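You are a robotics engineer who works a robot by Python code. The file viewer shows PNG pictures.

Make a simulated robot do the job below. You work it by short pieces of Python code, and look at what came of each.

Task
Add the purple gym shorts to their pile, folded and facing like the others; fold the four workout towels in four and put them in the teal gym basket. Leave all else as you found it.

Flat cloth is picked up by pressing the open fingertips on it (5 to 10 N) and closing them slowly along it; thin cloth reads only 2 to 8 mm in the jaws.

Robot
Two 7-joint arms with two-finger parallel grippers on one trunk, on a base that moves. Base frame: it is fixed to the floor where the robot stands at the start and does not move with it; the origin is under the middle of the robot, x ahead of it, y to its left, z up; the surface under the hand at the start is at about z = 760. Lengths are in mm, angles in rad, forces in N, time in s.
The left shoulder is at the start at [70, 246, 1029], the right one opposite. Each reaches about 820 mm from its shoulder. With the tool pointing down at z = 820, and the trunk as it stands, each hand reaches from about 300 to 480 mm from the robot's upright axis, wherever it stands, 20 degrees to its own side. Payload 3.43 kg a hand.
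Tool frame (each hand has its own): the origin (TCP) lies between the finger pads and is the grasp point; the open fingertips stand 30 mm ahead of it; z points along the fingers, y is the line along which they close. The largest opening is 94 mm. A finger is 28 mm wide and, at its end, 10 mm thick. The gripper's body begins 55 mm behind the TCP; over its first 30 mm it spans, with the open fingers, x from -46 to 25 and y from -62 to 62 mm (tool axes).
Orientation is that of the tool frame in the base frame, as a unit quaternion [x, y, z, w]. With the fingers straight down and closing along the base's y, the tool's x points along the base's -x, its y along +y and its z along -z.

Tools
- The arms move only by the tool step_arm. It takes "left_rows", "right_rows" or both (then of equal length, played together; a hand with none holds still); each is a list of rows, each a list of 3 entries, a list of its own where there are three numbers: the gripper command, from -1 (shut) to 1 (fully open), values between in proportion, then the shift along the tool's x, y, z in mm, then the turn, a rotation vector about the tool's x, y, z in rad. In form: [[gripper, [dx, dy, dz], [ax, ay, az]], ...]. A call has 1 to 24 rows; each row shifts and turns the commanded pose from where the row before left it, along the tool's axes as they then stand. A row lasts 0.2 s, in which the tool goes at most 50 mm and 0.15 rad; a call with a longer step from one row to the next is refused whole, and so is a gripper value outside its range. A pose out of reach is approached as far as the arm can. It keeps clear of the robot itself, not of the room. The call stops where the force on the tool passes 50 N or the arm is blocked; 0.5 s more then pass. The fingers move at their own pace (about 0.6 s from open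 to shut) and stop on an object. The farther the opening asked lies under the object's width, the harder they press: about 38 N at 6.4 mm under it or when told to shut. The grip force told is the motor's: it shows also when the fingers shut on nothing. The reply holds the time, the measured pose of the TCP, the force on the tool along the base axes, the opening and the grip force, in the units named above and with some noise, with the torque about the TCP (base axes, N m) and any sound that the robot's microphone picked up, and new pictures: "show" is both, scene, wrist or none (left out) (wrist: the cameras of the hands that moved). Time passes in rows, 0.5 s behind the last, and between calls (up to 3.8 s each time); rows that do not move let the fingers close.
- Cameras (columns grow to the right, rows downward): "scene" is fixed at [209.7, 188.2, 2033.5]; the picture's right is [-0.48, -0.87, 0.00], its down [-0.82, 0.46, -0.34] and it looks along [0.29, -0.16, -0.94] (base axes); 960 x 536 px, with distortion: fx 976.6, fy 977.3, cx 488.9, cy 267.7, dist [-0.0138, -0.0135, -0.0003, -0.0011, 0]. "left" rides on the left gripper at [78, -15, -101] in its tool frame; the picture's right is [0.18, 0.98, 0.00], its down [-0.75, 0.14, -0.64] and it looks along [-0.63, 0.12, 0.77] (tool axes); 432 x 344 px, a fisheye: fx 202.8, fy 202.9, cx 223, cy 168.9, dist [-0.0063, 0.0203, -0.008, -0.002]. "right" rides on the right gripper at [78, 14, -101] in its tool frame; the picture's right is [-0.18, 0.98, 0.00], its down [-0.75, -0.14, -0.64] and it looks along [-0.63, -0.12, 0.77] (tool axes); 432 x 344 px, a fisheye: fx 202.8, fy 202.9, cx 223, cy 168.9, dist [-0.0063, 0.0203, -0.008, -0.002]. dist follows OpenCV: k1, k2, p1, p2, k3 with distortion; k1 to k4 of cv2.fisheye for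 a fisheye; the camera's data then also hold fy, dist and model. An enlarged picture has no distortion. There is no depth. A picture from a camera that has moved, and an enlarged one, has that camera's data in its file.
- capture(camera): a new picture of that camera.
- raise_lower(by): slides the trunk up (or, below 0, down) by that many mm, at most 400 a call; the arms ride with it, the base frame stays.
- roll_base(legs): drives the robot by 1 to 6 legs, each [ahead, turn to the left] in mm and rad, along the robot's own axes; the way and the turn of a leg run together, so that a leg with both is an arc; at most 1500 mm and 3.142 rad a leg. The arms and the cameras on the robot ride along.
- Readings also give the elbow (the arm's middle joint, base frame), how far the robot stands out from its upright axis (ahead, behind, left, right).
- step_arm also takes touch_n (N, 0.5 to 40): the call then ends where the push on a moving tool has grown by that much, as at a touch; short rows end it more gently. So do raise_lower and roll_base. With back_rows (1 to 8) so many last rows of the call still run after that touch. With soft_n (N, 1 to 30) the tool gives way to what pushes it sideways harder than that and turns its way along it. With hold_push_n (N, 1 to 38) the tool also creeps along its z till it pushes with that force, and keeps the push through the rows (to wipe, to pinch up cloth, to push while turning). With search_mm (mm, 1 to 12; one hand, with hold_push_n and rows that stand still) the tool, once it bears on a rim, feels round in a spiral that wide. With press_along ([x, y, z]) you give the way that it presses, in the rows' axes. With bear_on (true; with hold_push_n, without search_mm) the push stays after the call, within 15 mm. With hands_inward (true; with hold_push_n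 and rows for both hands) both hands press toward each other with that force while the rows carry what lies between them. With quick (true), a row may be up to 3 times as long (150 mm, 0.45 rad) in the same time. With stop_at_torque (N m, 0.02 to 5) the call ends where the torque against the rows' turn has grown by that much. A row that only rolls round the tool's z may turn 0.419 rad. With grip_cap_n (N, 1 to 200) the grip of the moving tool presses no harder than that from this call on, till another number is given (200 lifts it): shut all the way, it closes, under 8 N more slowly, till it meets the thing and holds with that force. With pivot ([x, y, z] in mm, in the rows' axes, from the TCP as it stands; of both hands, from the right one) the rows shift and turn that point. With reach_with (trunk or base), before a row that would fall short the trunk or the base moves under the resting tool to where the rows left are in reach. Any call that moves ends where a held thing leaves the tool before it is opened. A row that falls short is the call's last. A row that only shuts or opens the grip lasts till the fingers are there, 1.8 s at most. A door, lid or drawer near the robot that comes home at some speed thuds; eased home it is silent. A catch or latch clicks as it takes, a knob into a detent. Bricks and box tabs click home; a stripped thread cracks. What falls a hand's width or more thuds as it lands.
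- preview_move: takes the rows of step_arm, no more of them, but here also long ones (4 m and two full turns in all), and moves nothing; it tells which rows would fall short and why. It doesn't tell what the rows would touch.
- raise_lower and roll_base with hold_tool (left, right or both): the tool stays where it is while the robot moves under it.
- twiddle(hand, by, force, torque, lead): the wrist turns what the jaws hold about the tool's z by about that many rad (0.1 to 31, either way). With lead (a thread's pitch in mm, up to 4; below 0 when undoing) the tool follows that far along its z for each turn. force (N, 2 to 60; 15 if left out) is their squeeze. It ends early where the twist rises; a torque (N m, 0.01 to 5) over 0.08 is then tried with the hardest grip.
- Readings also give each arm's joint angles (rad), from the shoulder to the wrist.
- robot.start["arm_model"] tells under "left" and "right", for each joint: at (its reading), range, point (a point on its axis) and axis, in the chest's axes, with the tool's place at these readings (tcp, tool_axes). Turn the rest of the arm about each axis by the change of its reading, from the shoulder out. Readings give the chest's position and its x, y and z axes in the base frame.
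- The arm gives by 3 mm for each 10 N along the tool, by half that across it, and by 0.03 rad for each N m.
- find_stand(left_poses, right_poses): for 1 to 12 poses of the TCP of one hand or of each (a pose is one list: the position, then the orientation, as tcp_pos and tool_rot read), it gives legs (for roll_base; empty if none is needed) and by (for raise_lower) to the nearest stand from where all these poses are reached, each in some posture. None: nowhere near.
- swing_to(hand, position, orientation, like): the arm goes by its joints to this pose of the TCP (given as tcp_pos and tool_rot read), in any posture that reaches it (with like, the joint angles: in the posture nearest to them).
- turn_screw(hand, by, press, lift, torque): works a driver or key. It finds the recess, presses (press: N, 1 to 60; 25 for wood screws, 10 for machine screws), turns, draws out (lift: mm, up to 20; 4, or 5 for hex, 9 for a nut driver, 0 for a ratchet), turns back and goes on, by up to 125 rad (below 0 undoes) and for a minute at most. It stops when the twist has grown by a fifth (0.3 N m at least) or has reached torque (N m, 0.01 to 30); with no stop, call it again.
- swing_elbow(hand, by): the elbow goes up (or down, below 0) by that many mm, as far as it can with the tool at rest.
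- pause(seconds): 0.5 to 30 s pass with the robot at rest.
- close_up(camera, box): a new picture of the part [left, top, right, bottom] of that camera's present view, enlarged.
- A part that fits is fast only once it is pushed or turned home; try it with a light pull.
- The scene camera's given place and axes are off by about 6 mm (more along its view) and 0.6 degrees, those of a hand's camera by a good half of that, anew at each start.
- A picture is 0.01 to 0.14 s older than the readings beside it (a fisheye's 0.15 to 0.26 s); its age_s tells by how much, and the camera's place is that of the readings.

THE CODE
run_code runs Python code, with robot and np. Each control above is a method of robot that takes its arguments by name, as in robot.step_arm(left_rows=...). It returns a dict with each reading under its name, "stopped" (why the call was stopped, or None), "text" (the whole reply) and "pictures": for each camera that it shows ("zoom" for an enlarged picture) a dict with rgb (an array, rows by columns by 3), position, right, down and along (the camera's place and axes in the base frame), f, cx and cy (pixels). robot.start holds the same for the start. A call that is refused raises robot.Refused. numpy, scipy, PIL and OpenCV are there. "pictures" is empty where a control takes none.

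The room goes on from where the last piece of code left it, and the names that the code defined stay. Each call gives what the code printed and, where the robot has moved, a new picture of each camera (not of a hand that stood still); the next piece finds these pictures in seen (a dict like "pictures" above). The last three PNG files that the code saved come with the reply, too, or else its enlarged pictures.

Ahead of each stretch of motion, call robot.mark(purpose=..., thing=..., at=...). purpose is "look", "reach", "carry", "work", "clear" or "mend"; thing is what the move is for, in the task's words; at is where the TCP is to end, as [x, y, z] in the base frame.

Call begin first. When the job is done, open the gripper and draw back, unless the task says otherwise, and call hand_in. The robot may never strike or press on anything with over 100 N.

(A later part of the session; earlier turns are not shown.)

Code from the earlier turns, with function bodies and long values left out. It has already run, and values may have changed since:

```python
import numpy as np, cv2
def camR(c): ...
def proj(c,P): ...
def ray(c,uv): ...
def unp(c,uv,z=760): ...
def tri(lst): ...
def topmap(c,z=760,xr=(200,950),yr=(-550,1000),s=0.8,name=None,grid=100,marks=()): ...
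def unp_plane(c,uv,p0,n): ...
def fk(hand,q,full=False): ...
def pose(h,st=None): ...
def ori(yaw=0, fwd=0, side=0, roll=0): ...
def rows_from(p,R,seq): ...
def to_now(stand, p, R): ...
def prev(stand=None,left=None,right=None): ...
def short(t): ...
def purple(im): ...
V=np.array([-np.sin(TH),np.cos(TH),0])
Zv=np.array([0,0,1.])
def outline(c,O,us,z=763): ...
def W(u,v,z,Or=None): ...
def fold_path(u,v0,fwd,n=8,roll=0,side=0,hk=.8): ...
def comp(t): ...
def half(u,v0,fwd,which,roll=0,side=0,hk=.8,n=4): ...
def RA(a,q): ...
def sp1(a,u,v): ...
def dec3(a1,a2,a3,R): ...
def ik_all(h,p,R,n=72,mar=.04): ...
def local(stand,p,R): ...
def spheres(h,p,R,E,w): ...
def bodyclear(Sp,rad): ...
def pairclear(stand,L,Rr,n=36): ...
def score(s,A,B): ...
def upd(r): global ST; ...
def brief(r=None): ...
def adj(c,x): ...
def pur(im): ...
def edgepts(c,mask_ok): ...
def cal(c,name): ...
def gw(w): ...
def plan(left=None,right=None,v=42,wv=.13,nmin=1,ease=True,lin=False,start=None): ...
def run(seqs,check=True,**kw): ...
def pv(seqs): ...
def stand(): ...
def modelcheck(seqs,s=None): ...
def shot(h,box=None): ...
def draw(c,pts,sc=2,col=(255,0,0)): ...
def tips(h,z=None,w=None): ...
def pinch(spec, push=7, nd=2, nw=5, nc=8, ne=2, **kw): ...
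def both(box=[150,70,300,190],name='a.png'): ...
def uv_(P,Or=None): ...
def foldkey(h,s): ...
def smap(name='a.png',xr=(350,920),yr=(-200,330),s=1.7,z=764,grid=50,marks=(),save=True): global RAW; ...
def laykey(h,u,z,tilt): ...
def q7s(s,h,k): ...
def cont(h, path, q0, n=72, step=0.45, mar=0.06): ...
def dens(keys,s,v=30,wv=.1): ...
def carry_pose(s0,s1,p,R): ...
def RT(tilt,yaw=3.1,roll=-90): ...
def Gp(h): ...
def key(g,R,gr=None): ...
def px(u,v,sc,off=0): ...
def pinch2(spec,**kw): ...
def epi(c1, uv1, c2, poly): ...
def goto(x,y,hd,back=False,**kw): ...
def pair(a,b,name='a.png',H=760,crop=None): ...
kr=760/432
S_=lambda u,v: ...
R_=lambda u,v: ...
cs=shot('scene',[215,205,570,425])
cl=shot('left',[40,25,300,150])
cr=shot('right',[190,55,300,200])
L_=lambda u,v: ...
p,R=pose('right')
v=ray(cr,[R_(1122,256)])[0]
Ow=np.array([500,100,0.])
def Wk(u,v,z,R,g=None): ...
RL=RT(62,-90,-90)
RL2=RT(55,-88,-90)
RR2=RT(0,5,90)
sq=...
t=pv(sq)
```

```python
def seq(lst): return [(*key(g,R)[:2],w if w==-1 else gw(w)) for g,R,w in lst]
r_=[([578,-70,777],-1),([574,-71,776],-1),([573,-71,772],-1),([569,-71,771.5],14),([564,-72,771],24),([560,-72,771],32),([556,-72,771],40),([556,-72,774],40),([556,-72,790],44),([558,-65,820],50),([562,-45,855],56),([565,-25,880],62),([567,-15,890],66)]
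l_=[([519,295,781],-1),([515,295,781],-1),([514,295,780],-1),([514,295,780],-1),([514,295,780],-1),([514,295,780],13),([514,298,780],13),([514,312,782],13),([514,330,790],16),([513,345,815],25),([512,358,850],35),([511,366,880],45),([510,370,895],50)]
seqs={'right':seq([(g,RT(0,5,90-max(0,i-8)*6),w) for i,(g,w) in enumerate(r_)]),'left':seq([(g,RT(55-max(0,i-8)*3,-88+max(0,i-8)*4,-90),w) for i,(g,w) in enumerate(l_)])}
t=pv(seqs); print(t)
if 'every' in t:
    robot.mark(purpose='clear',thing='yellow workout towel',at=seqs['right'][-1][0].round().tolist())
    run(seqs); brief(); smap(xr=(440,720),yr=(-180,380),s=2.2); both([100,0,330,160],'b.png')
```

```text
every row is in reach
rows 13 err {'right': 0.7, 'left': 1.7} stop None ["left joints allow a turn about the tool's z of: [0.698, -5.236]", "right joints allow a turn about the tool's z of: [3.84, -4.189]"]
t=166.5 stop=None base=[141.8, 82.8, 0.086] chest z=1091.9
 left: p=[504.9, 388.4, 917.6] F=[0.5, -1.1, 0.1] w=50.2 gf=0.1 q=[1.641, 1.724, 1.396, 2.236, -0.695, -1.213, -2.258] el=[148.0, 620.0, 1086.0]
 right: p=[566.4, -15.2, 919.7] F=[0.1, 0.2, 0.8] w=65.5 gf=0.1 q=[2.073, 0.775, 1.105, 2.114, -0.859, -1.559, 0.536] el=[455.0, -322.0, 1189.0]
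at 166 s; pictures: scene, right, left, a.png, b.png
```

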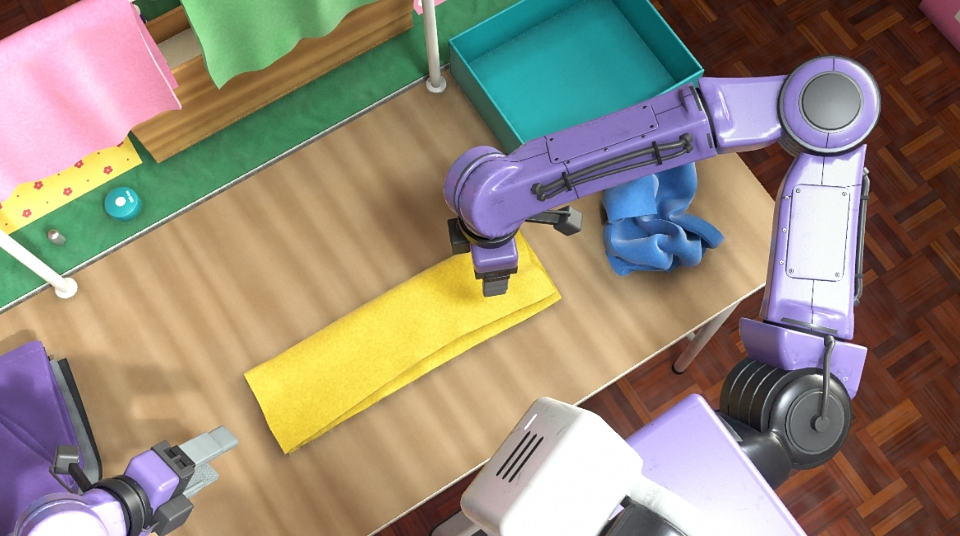

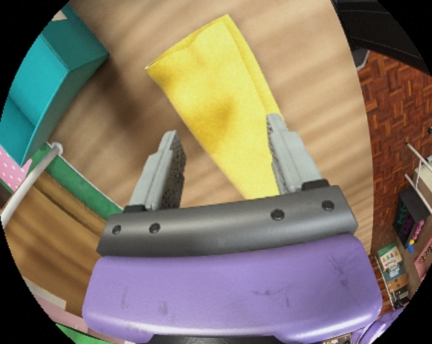

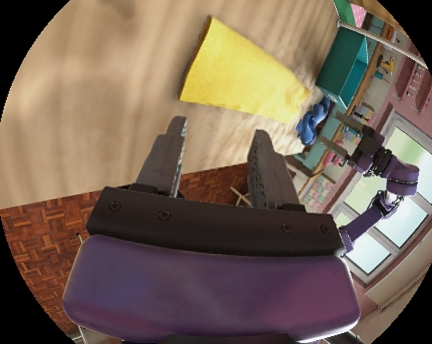

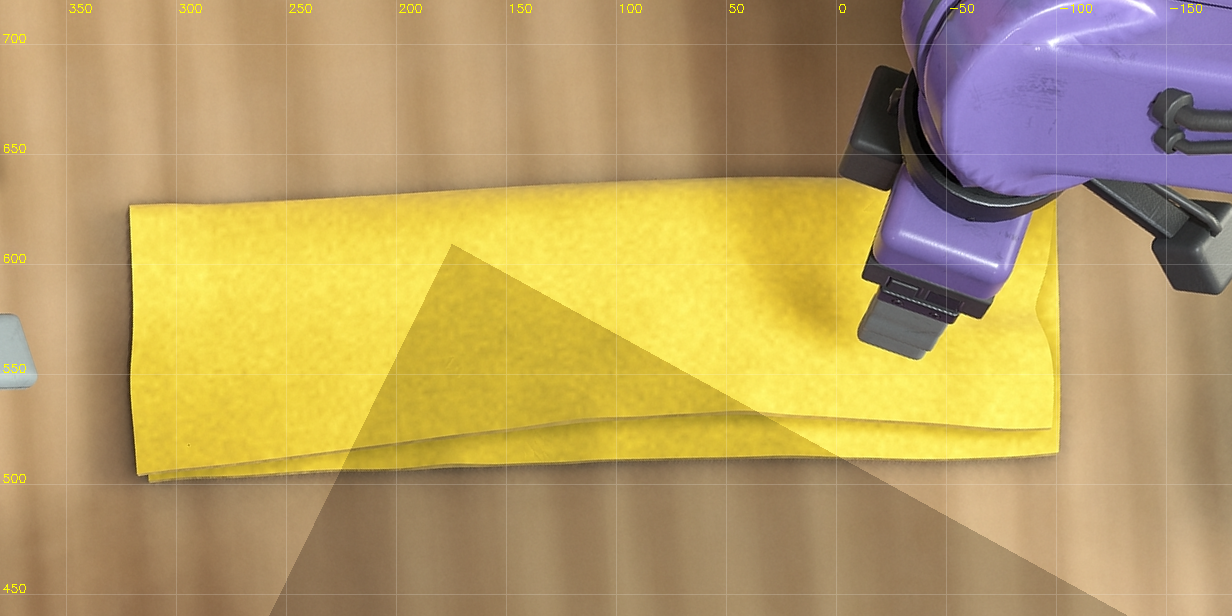

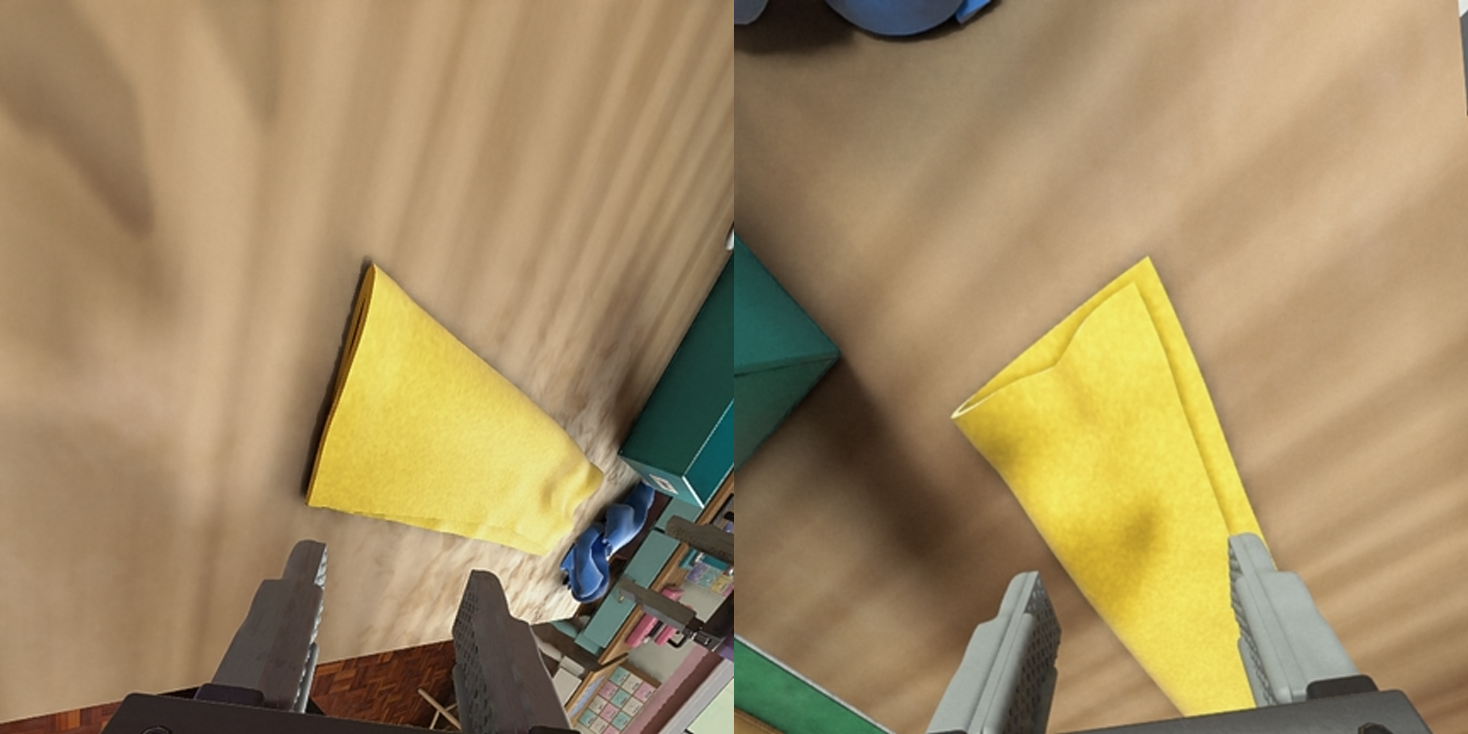

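```python
Rp=ori(1.6); c0=np.array([582,108.5,0])
sq=plan(right=[key(c0+[0,-25,830],ori(15),gw(70)),key(c0+[0,0,781],Rp,gw(70))],v=32)
t=pv(sq); print(len(sq['right']),t,modelcheck(sq))
if 'every' in t:
    robot.mark(purpose='reach',thing='yellow workout towel',at=sq['right'][-1][0].round().tolist())
    run(sq)
    robot.mark(purpose='work',thing='yellow workout towel',at=(c0+[0,0,798]).tolist())
    pinch2({'right':(c0+[0,0,799],Rp,0*V)},push=8,nd=2,nw=3,nc=7,ne=2); brief(); smap(xr=(440,720),yr=(-180,380),s=2.2); both([100,0,330,180],'b.png')
```

```text
11 every row is in reach [170, 167, 163, 159, 155, 150, 146, 141, 136, 131, 129]
rows 11 err {'right': 1.5} stop None ["right joints allow a turn about the tool's z of: [1.92, -5.061]"]
rows 14 err {'right': 2.0} stop None ["right joints allow a turn about the tool's z of: [1.92, -5.061]"]
t=173.4 stop=None base=[141.8, 82.8, 0.086] chest z=1090.8
 left: p=[504.0, 388.6, 917.6] F=[0.4, -0.8, -0.2] w=50.2 gf=0.0 q=[1.641, 1.724, 1.398, 2.236, -0.691, -1.216, -2.258] el=[148.0, 620.0, 1085.0]
 right: p=[582.3, 109.3, 797.2] F=[-0.5, 1.5, 8.1] w=11.3 gf=38.3 q=[1.93, 0.176, 0.897, 1.737, -0.963, -1.101, 1.698] el=[513.0, -161.0, 1175.0]
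at 173 s; pictures: scene, right, a.png, b.png
```

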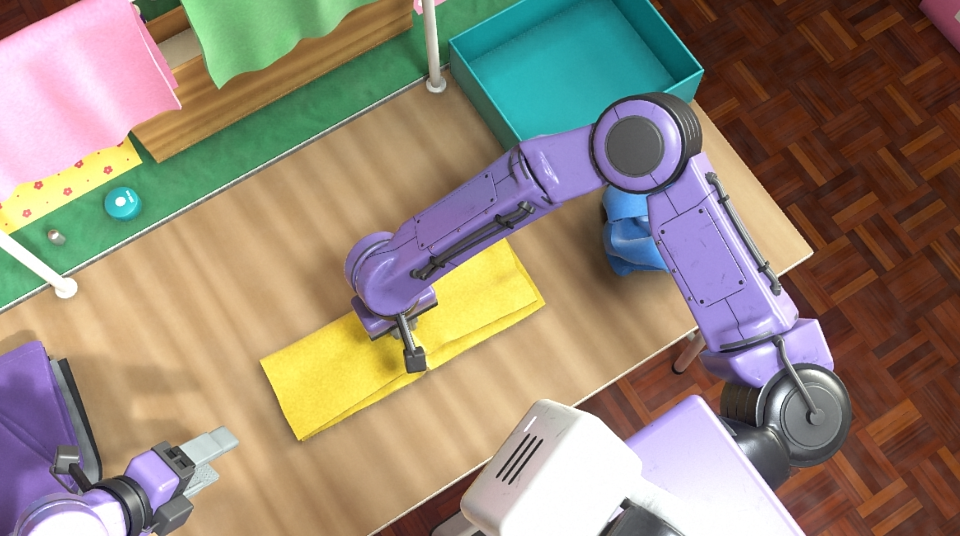

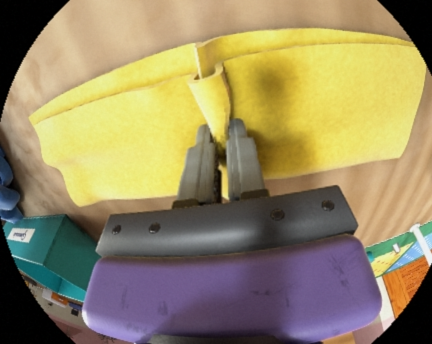

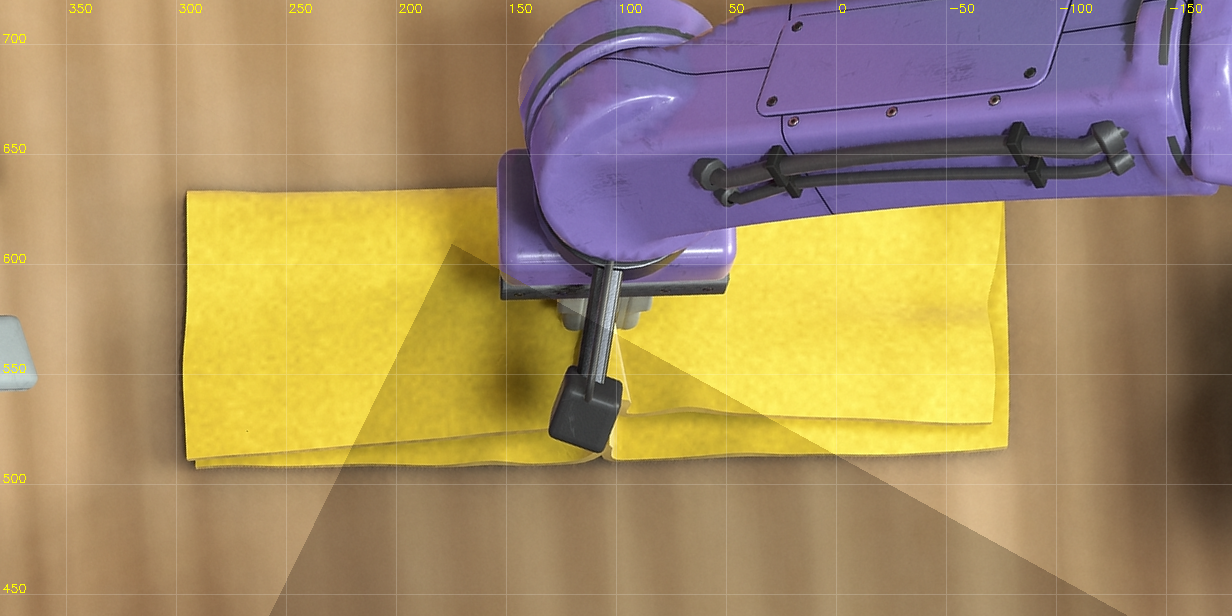

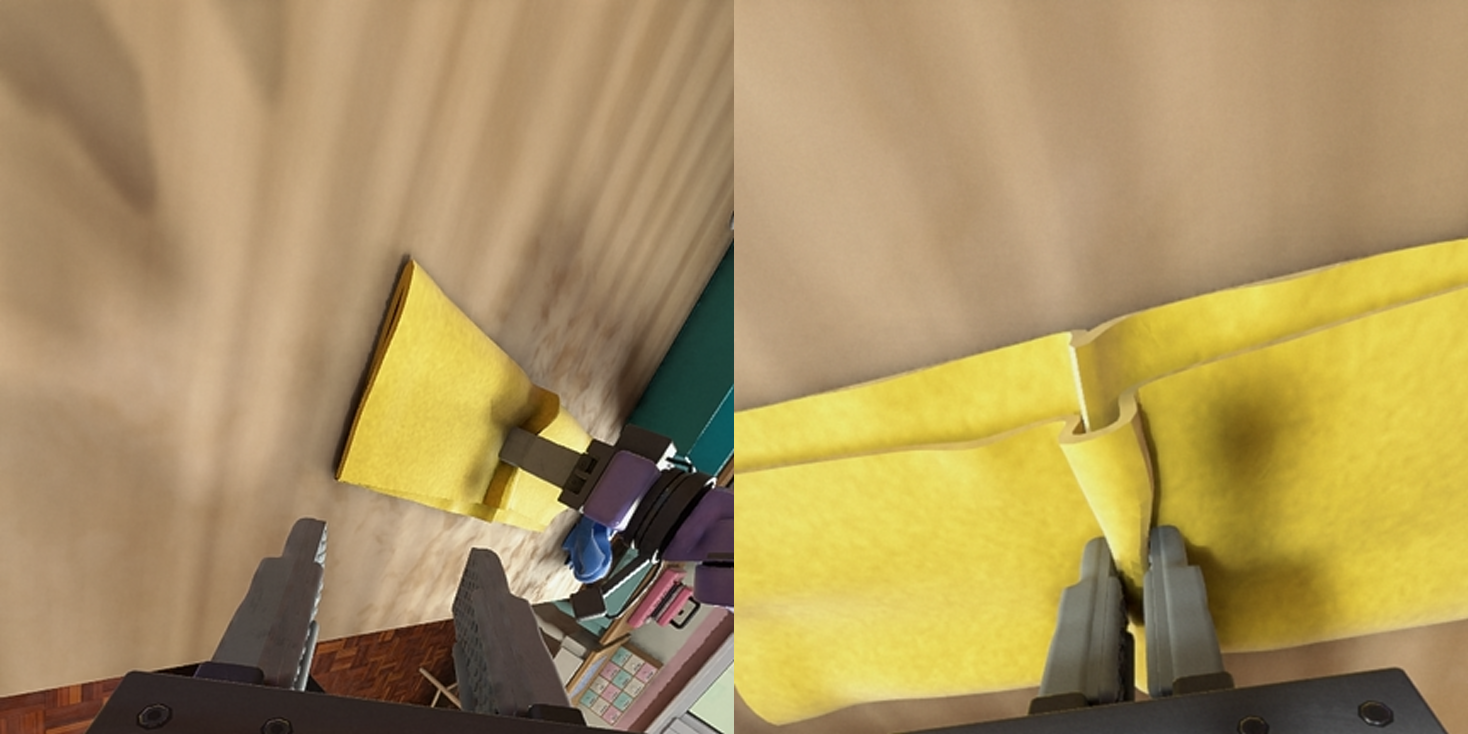

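```python
Ob=np.array([668,-148,0.]); THB=3.6; UB=np.array([np.cos(np.radians(THB)),np.sin(np.radians(THB)),0]); VB=np.array([-UB[1],UB[0],0])
def Bp(u,v,z): return Ob+u*UB+v*VB+z*Zv
def Bk(u,v,z,t,g=None,roll=90): return key(Bp(u,v,z),RT(t,THB,roll),g)
def uvb(P): P=np.atleast_2d(P)-Ob; return np.c_[P@UB,P@VB,P[:,2]].round(1)
g=Gp('right')
sq=plan(right=[key(g+[0,0,90],Rp),key(g+[20,-25,215],RT(5,2,15)),key([720,-130,1055],RT(25,3,55)),Bk(245,-194,1055,50)],v=32)
t=pv(sq); print(len(sq['right']),t,modelcheck(sq))
s2=plan(right=[Bk(245,-194,1015,50),Bk(190,-194,970,40),Bk(110,-194,870,20),Bk(45,-194,790,4)],start={'right':sq['right'][-1][:2]},v=25,lin=True)
print(pv({'right':sq['right']+s2['right']}))
```

```text
25 every row is in reach [129, 129, 131, 131, 132, 133, 134, 136, 140, 146, 154, 163, 170, 177, 183, 187, 189, 191, 193, 193, 193, 191, 189, 186, 184]
every row is in reach
at 173 s; pictures: scene
```

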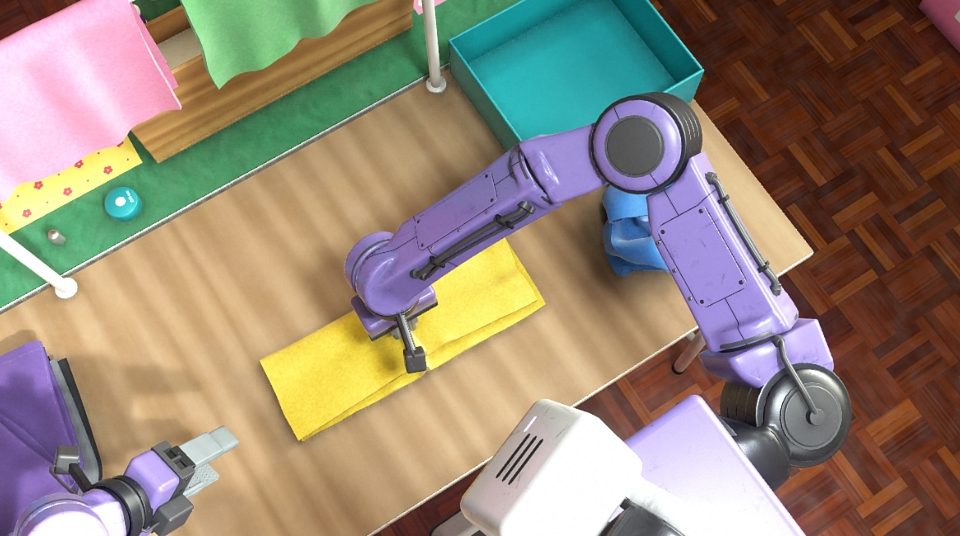

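```python
sq=plan(right=[key(g+[0,0,90],Rp),key(g+[20,-25,215],RT(5,2,15)),key([720,-130,1055],RT(25,3,55)),Bk(225,-194,1055,42)],v=34)
robot.mark(purpose='carry',thing='yellow workout towel',at=sq['right'][-1][0].round().tolist())
run(sq); brief()
cl=shot('left',[290,20,400,130]); cr=shot('right',[180,10,400,200]); pair(cl,cr)
```

```text
rows 24 err {'right': 4.0} stop None ["right joints allow a turn about the tool's z of: [4.189, -1.92]"]
t=178.7 stop=None base=[141.8, 82.8, 0.086] chest z=1091.8
 left: p=[504.9, 388.2, 917.3] F=[0.4, -1.4, 0.0] w=50.2 gf=0.1 q=[1.641, 1.724, 1.396, 2.236, -0.693, -1.213, -2.262] el=[148.0, 620.0, 1086.0]
 right: p=[885.8, -329.3, 1073.5] F=[-1.1, 0.4, -0.1] w=8.3 gf=27.4 q=[1.93, 0.97, 1.368, 1.059, -1.196, -1.222, -1.101] el=[432.0, -364.0, 1152.0]
at 179 s; pictures: scene, right, a.png
```

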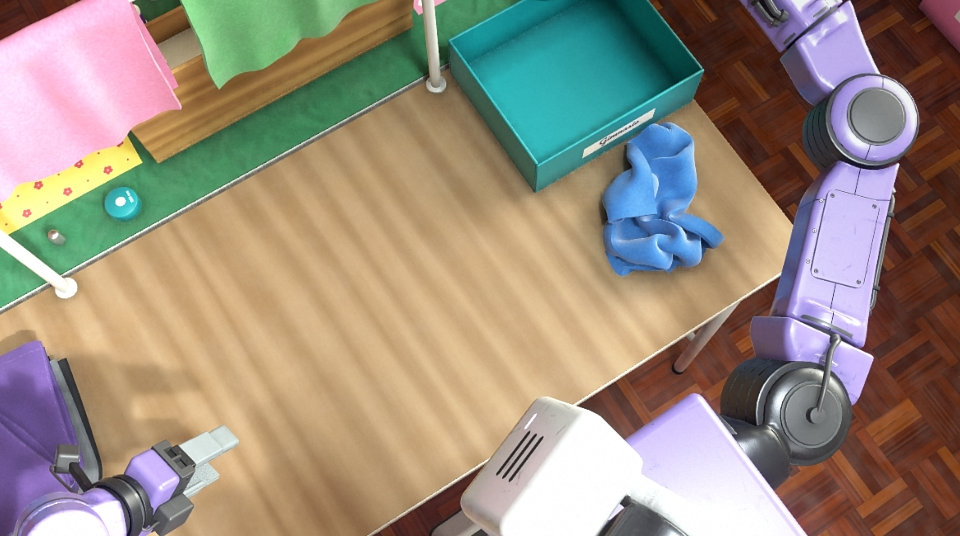

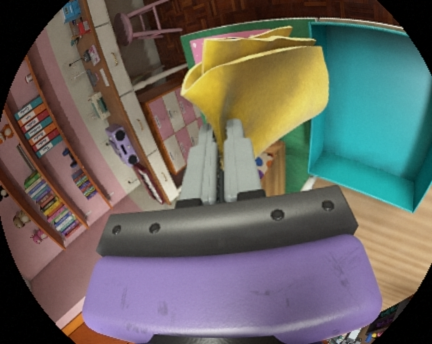

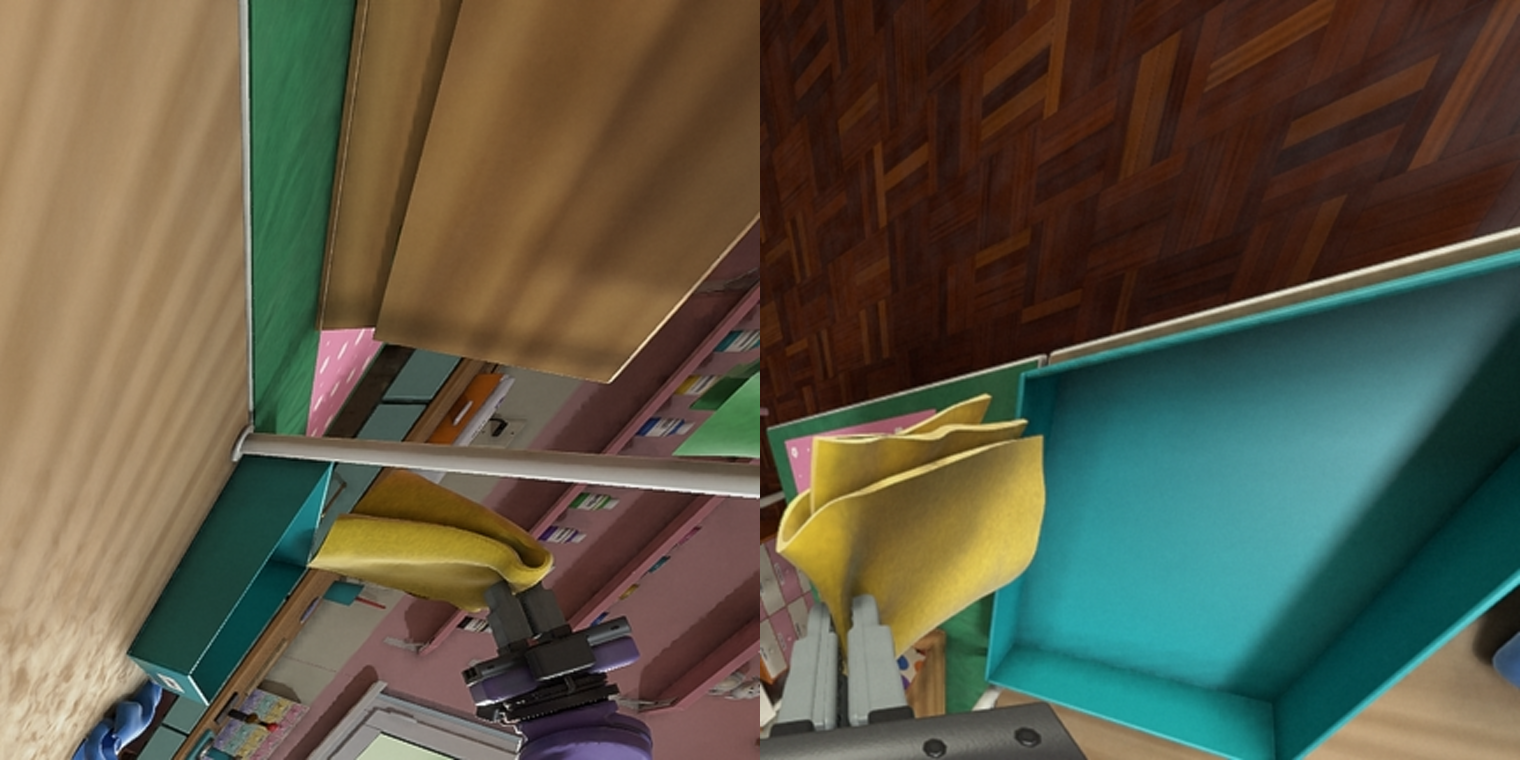

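```python
cl=shot('left',[325,78,375,122]); cr=shot('right',[175,20,335,170]); pair(cl,cr)
print(uvb(Gp('right')))
```

```text
[[ 225.7 -194.8 1050.9]]
at 181 s; pictures: a.png
```

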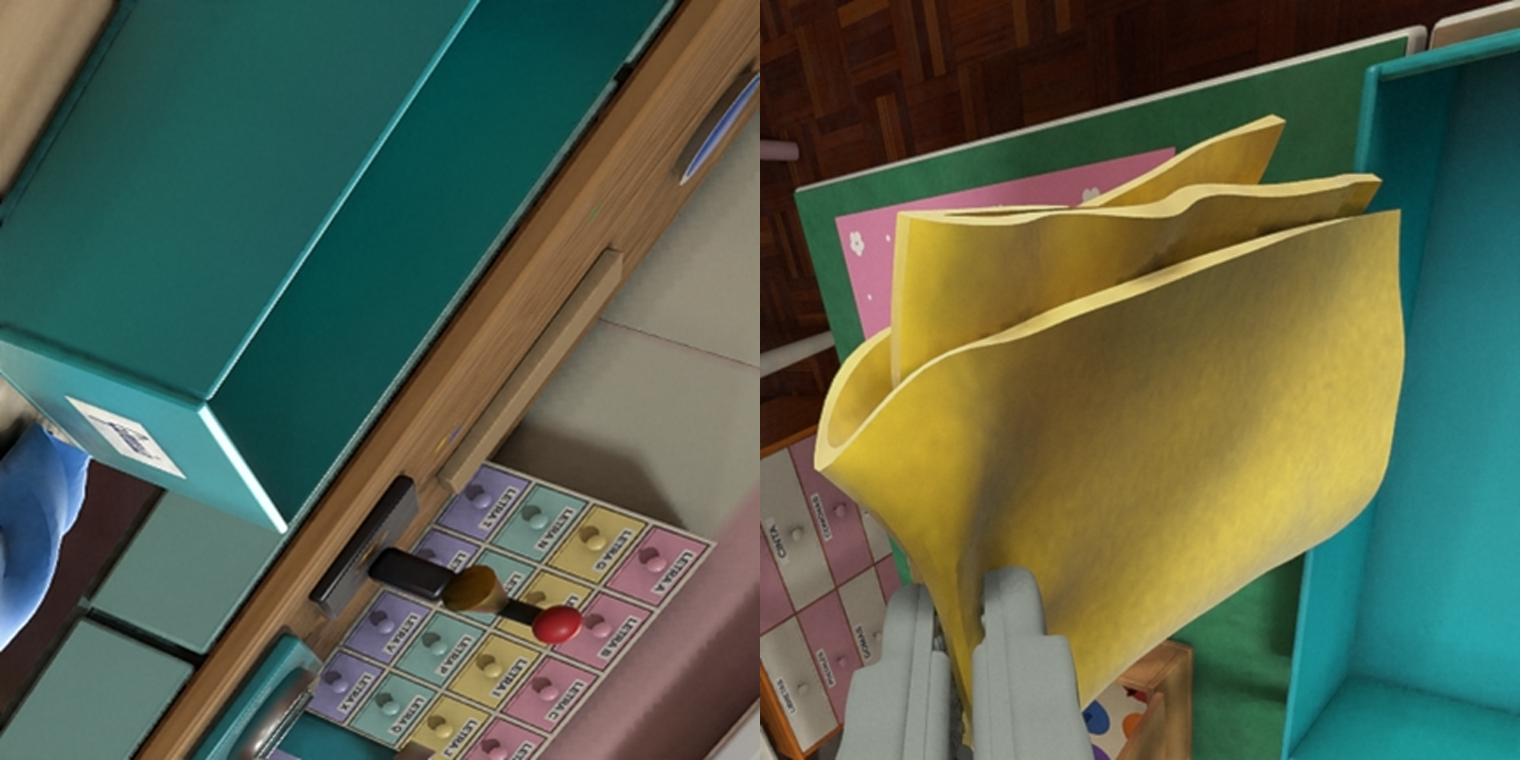

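```python
for z in (865,880,895): print(z,uvb(unp(cr,[R_(1400,210),R_(1380,178),R_(1284,120),R_(1380,495)],z)).tolist())
print('rim',uvb(unp(cr,[R_(1372,70),R_(1290,750)],848)))
cl=shot('left',[300,50,372,120]); pair(cl,cr)
```

```text
865 [[207.4, -236.5, 865.0], [214.2, -244.9, 865.0], [243.8, -262.7, 865.0], [198.8, -151.6, 865.0]]
880 [[203.1, -238.4, 880.0], [209.5, -246.3, 880.0], [237.5, -263.2, 880.0], [195.0, -158.1, 880.0]]
895 [[198.8, -240.3, 895.0], [204.9, -247.8, 895.0], [231.2, -263.7, 895.0], [191.1, -164.6, 895.0]]
rim [[ 226.  -269.2  848. ]
 [ 223.7   -4.5  848. ]]
at 181 s; pictures: a.png
```

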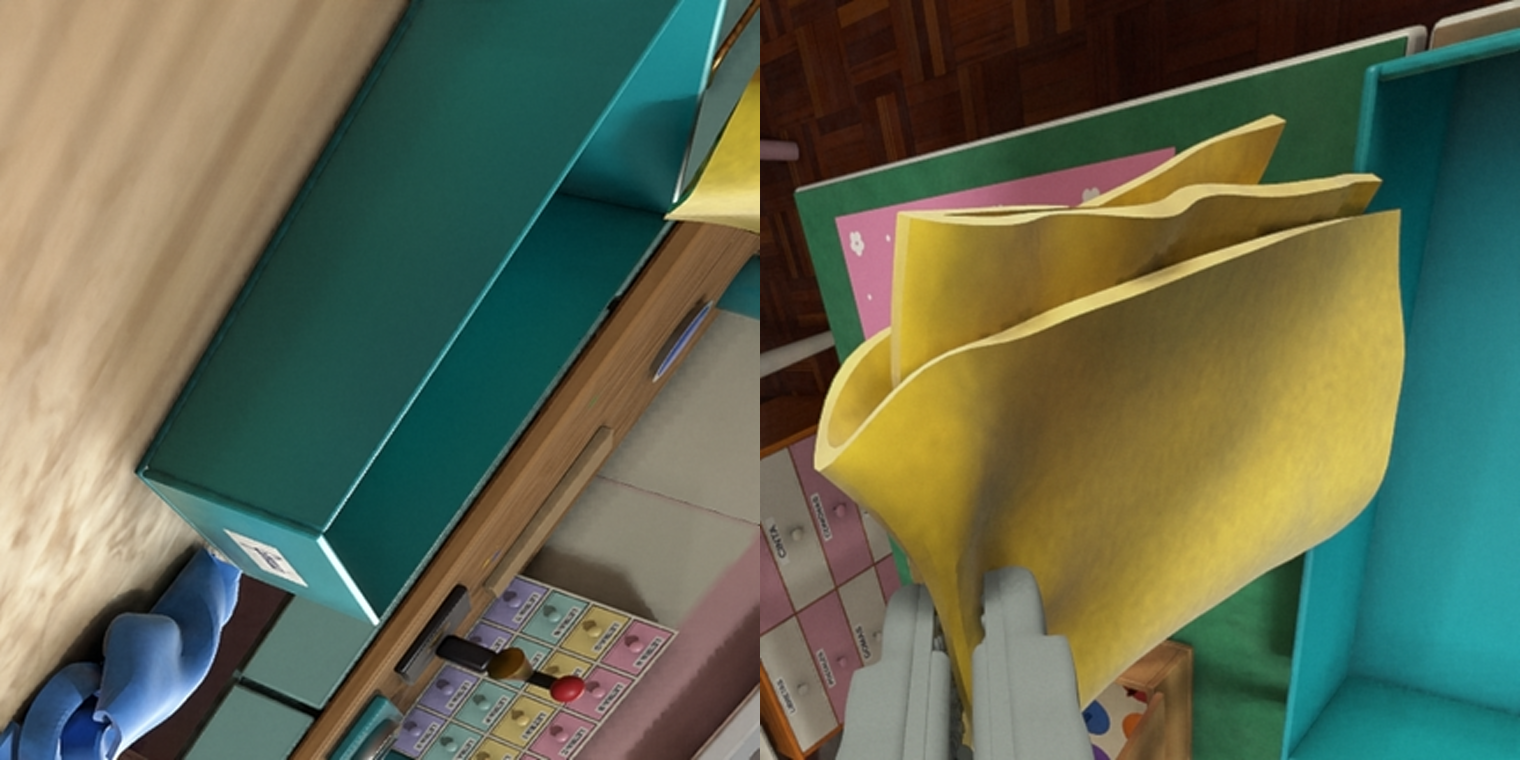

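```python
LB=[(260,1046,52),(260,1002,52),(215,975,44),(150,915,30),(95,850,16),(56,806,6),(42,789,3)]
s2=plan(right=[Bk(u,-189,z,t) for u,z,t in LB],v=22,lin=True)
t=pv(s2); print(len(s2['right']),t)
if 'every' in t:
    robot.mark(purpose='carry',thing='yellow workout towel',at=s2['right'][-1][0].round().tolist())
    run(s2); brief(); cs=shot('scene',[440,0,720,200]); cr=shot('right',[40,20,300,220]); pair(cs,cr,crop=(200,1200))
```

```text
18 every row is in reach
rows 18 err {'right': 3.2} stop None ["right joints allow a turn about the tool's z of: [4.014, -2.094]"]
t=184.8 stop=None base=[141.8, 82.8, 0.086] chest z=1091.6
 left: p=[504.9, 388.3, 917.3] F=[0.3, -0.9, 0.1] w=50.2 gf=0.0 q=[1.641, 1.724, 1.396, 2.236, -0.693, -1.215, -2.26] el=[148.0, 620.0, 1085.0]
 right: p=[723.3, -334.7, 818.5] F=[1.1, 0.6, 1.5] w=7.9 gf=26.5 q=[1.723, 1.176, 1.131, 1.415, -1.072, -1.445, -0.918] el=[394.0, -402.0, 1100.0]
at 185 s; pictures: scene, right, a.png
```

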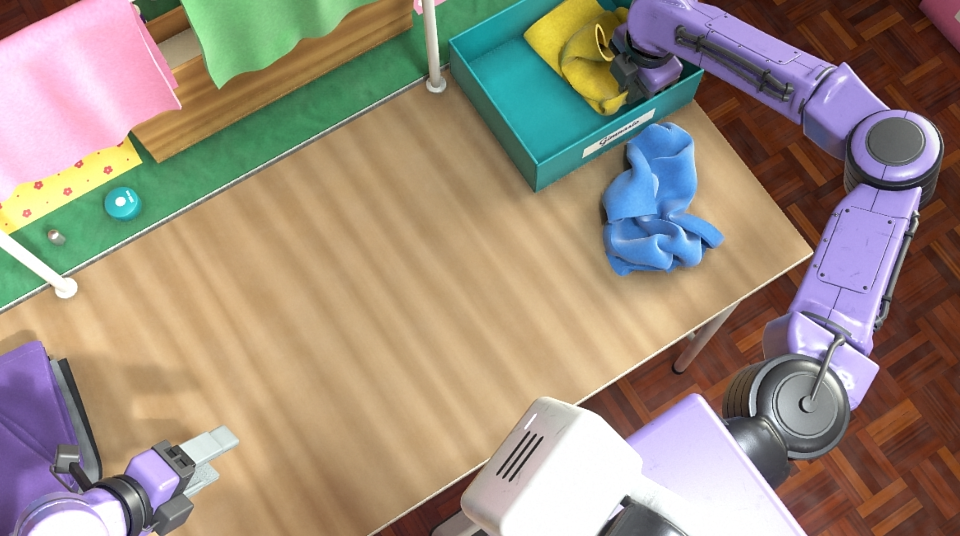

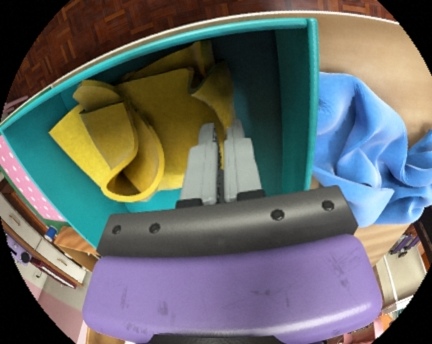

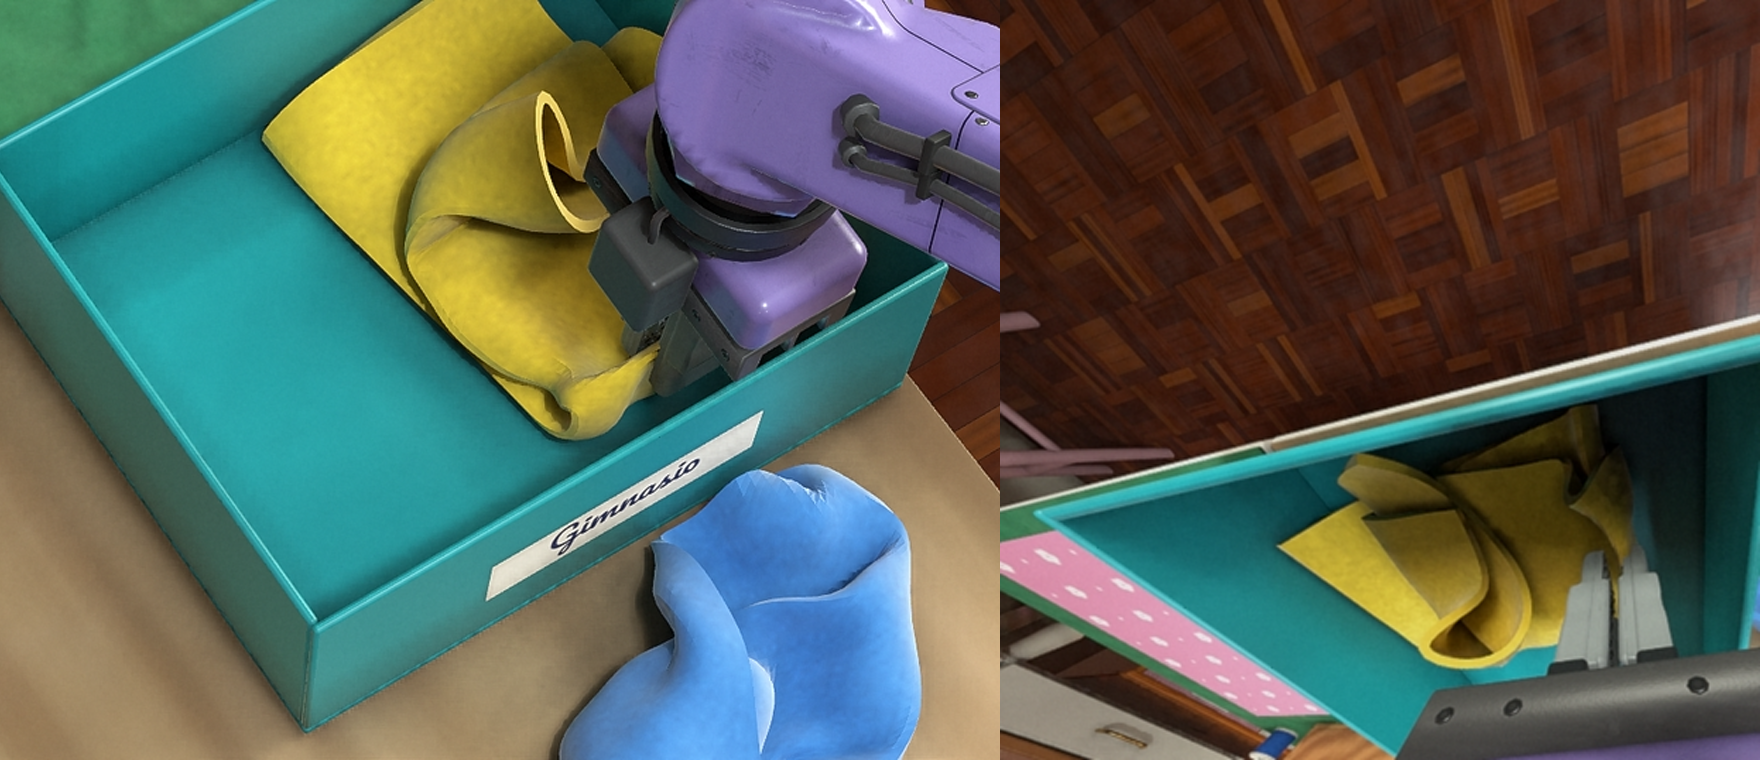

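```python
lst=[(42,789,3,14),(42,790,3,22),(42,805,3,22),(44,828,3,22),(55,836,3,22),(78,834,4,20),(100,830,5,18),(122,822,6,16),(143,812,6,14),(162,802,6,14),(176,796,6,14),(178,796,6,14),(176,815,6,14),(170,850,6,20),(160,890,6,26),(150,915,6,30)]
seqs={'right':[(*Bk(u,-189,z,t)[:2],gw(w)) for u,z,t,w in lst]}
t=pv(seqs); print(t)
if 'every' in t:
    robot.mark(purpose='mend',thing='yellow workout towel',at=Bk(178,-189,796,6)[0].round().tolist())
    run(seqs); brief(); cs=shot('scene',[440,0,720,200]); cr=shot('right',[130,20,380,200]); pair(cs,cr,crop=(200,1000))
```

```text
every row is in reach
rows 16 err {'right': 1.3} stop None ["right joints allow a turn about the tool's z of: [4.363, -2.094]"]
t=188.5 stop=None base=[141.8, 82.8, 0.086] chest z=1091.8
 left: p=[504.5, 388.7, 917.2] F=[0.7, -1.4, -0.4] w=50.2 gf=0.1 q=[1.747, 1.73, 1.297, 2.236, -0.7, -1.23, -2.248] el=[147.0, 620.0, 1081.0]
 right: p=[826.3, -328.2, 943.8] F=[0.0, 0.1, 0.2] w=30.2 gf=0.0 q=[1.803, 0.787, 1.21, 0.796, -0.787, -1.74, -1.028] el=[471.0, -323.0, 1132.9]
at 189 s; pictures: scene, right, a.png
```

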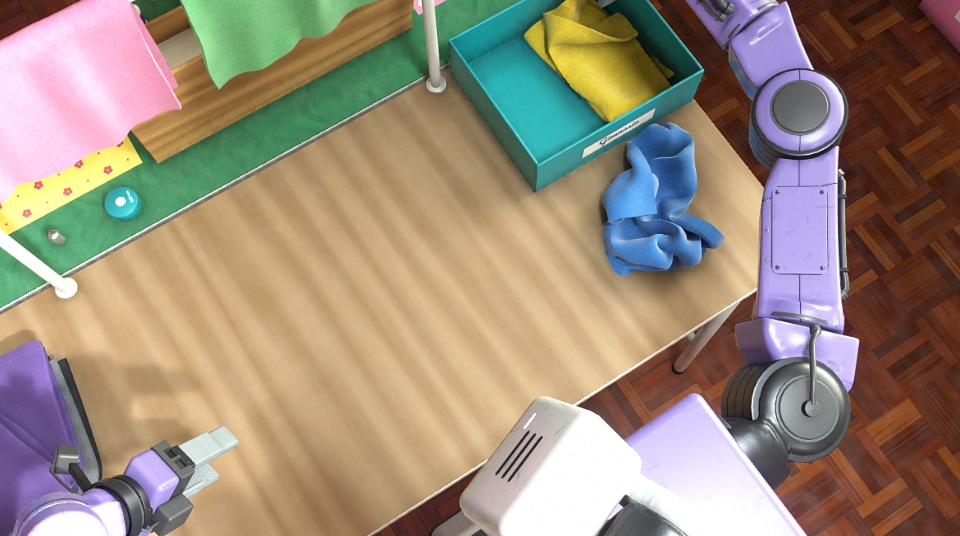

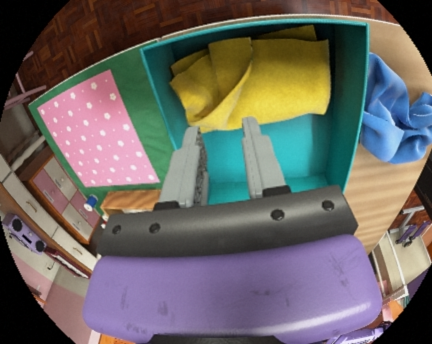

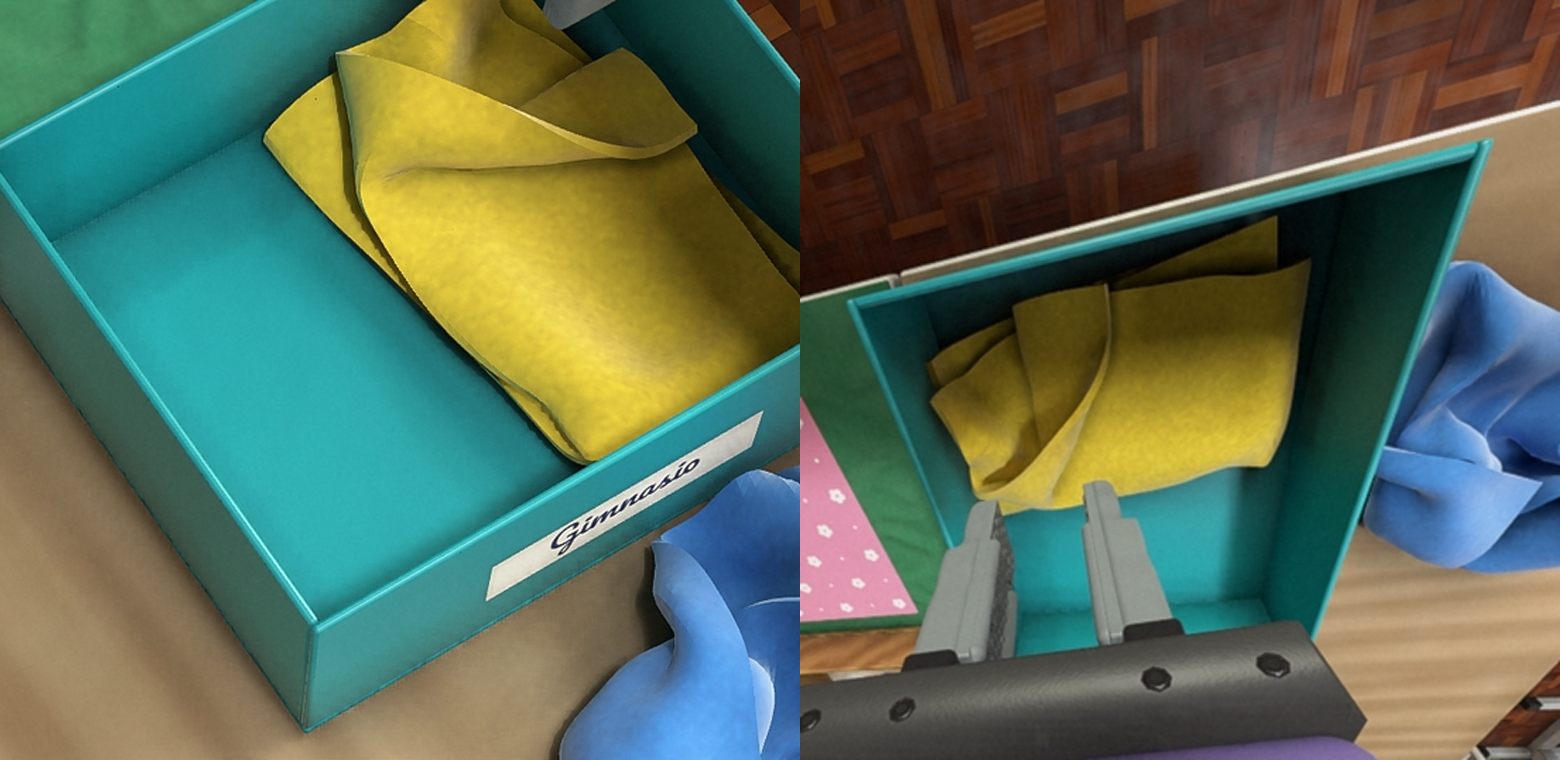

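```python
cs=shot('scene',[520,0,690,95]); cr=shot('right',[160,15,340,140]); print(pair(cs,cr,crop=(0,1100),H=700))
```

```text
1100
at 189 s; pictures: a.png
```

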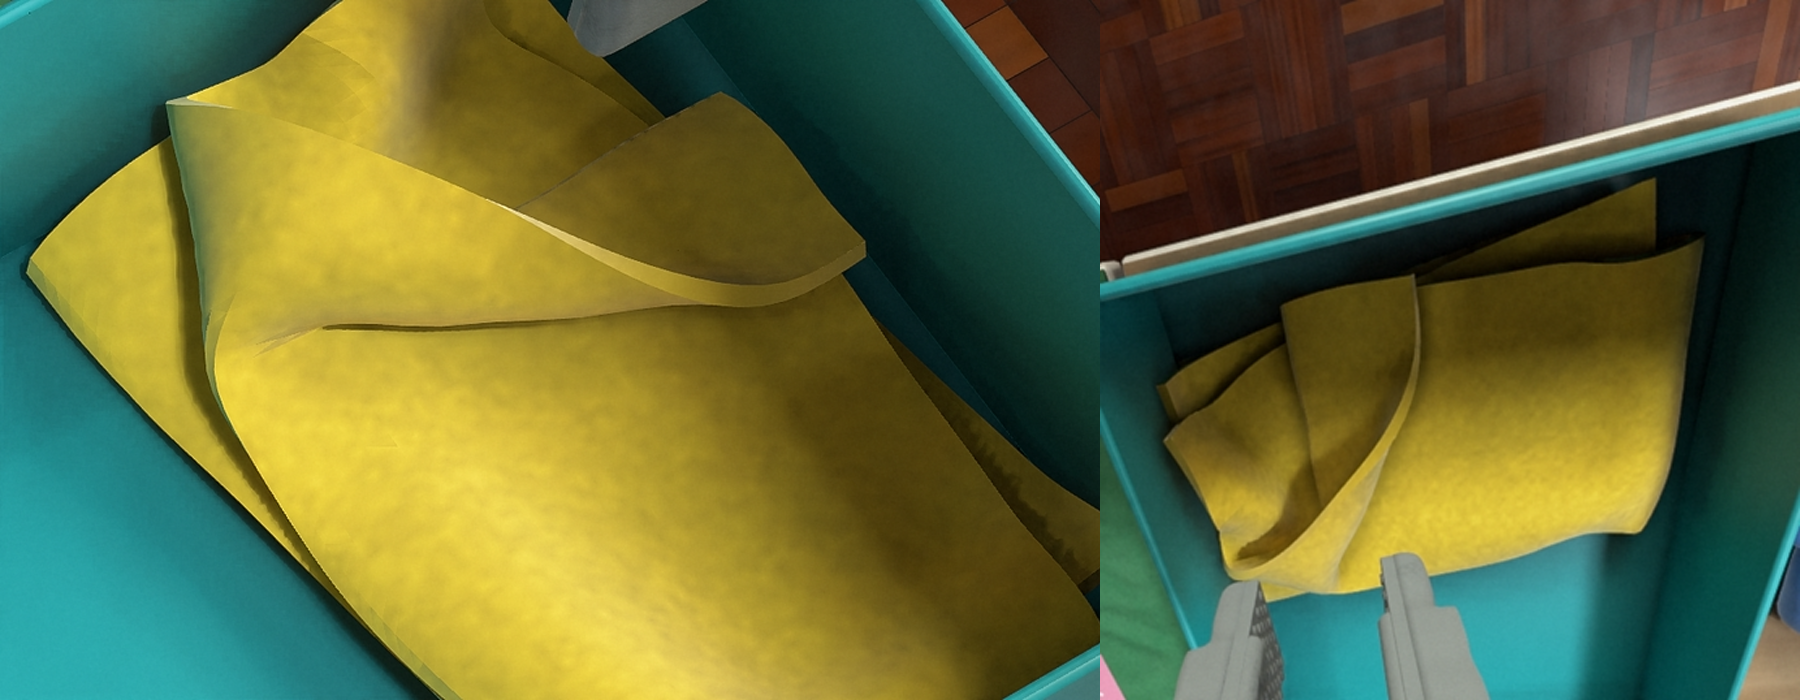

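```python
S7=lambda u,v:px(u,v,700/538); R7=lambda u,v:px(u,v,700/432,1100)
for nm,a,b in (('tip',(865,243),(1414,276)),('fold end',(722,93),(1282,305)),('loop corner',(167,101),(1230,572)),('lower',(28,262),(1262,600))):
    p_,e=tri([(cs,S7(*a)),(cr,R7(*b))]); print(nm,uvb(p_),e)
poly=[R7(u,v) for u,v in ((1414,276),(1419,330),(1412,380),(1385,440),(1340,495),(1290,550),(1240,570))]
for q in ((800,282),(720,285),(620,255),(510,208),(380,160)): p_,e=epi(cs,S7(*q),cr,poly); print(uvb(p_),e)
poly=[R7(u,v) for u,v in ((1420,285),(1500,275),(1580,262),(1650,258),(1702,238))]
for q in ((870,315),(950,440),(1050,565)): p_,e=epi(cs,S7(*q),cr,poly); print('side',uvb(p_),e)
print(uvb(unp(cr,[R7(1702,238),R7(1642,532),R7(1655,181),R7(1160,385),R7(1166,437)],775)))
```

```text
tip [[ 117.3 -252.7  806.8]] [1.6, 1.6]
fold end [[ 164.4 -252.4  800.2]] [1.5, 1.5]
loop corner [[ 216.1 -154.6  806.8]] [1.4, 1.4]
lower [[ 214.6 -121.8  778.1]] [1.5, 1.5]
[[ 118.2 -240.4  801. ]] [0.0, 0.0]
[[ 122.  -222.1  810.2]] [0.0, 0.0]
[[ 134.  -205.1  819.1]] [0.0, 0.0]
[[ 152.1 -190.5  824.2]] [0.2, 0.2]
[[ 173.6 -174.1  826.5]] [0.2, 0.2]
side [[ 104.5 -247.4  801.4]] [0.1, 0.1]
side [[  73.4 -245.2  799.6]] [0.1, 0.1]
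side [[  38.1 -242.9  804.4]] [0.1, 0.1]
[[  17.  -241.4  775. ]
 [  20.2 -131.3  775. ]
 [  35.4 -260.2  775. ]
 [ 230.5 -231.9  775. ]
 [ 236.  -211.1  775. ]]
at 189 s; pictures: none, as the robot has not moved
```

```python
sq=plan(right=[Bk(92,-224,835,8,gw(4)),Bk(92,-224,796,8,gw(4))],v=30)
s2=plan(right=[Bk(110,-224,793,8),Bk(198,-222,792,8),Bk(196,-222,812,8)],start={'right':sq['right'][-1][:2]},v=16,lin=True,ease=False)
s2['right']=[(p,R,gw(4)) for p,R,_ in s2['right']]
s3=plan(right=[Bk(185,-215,860,8,gw(20)),Bk(140,-200,925,6,gw(40))],start={'right':s2['right'][-1][:2]},v=30)
seqs={'right':sq['right']+s2['right']+[(p,R,min(g,gw(40))) for p,R,g in s3['right']]}
t=pv(seqs); print(len(seqs['right']),t)
if 'every' in t:
    robot.mark(purpose='mend',thing='yellow workout towel',at=Bk(198,-222,792,8)[0].round().tolist())
    run(seqs); brief(); cs=shot('scene',[500,0,700,130]); cr=shot('right',[150,10,350,150]); print(pair(cs,cr,crop=(0,1100),H=700))
```

```text
21 R[13,14] stretched 16.0
at 189 s; pictures: scene
```

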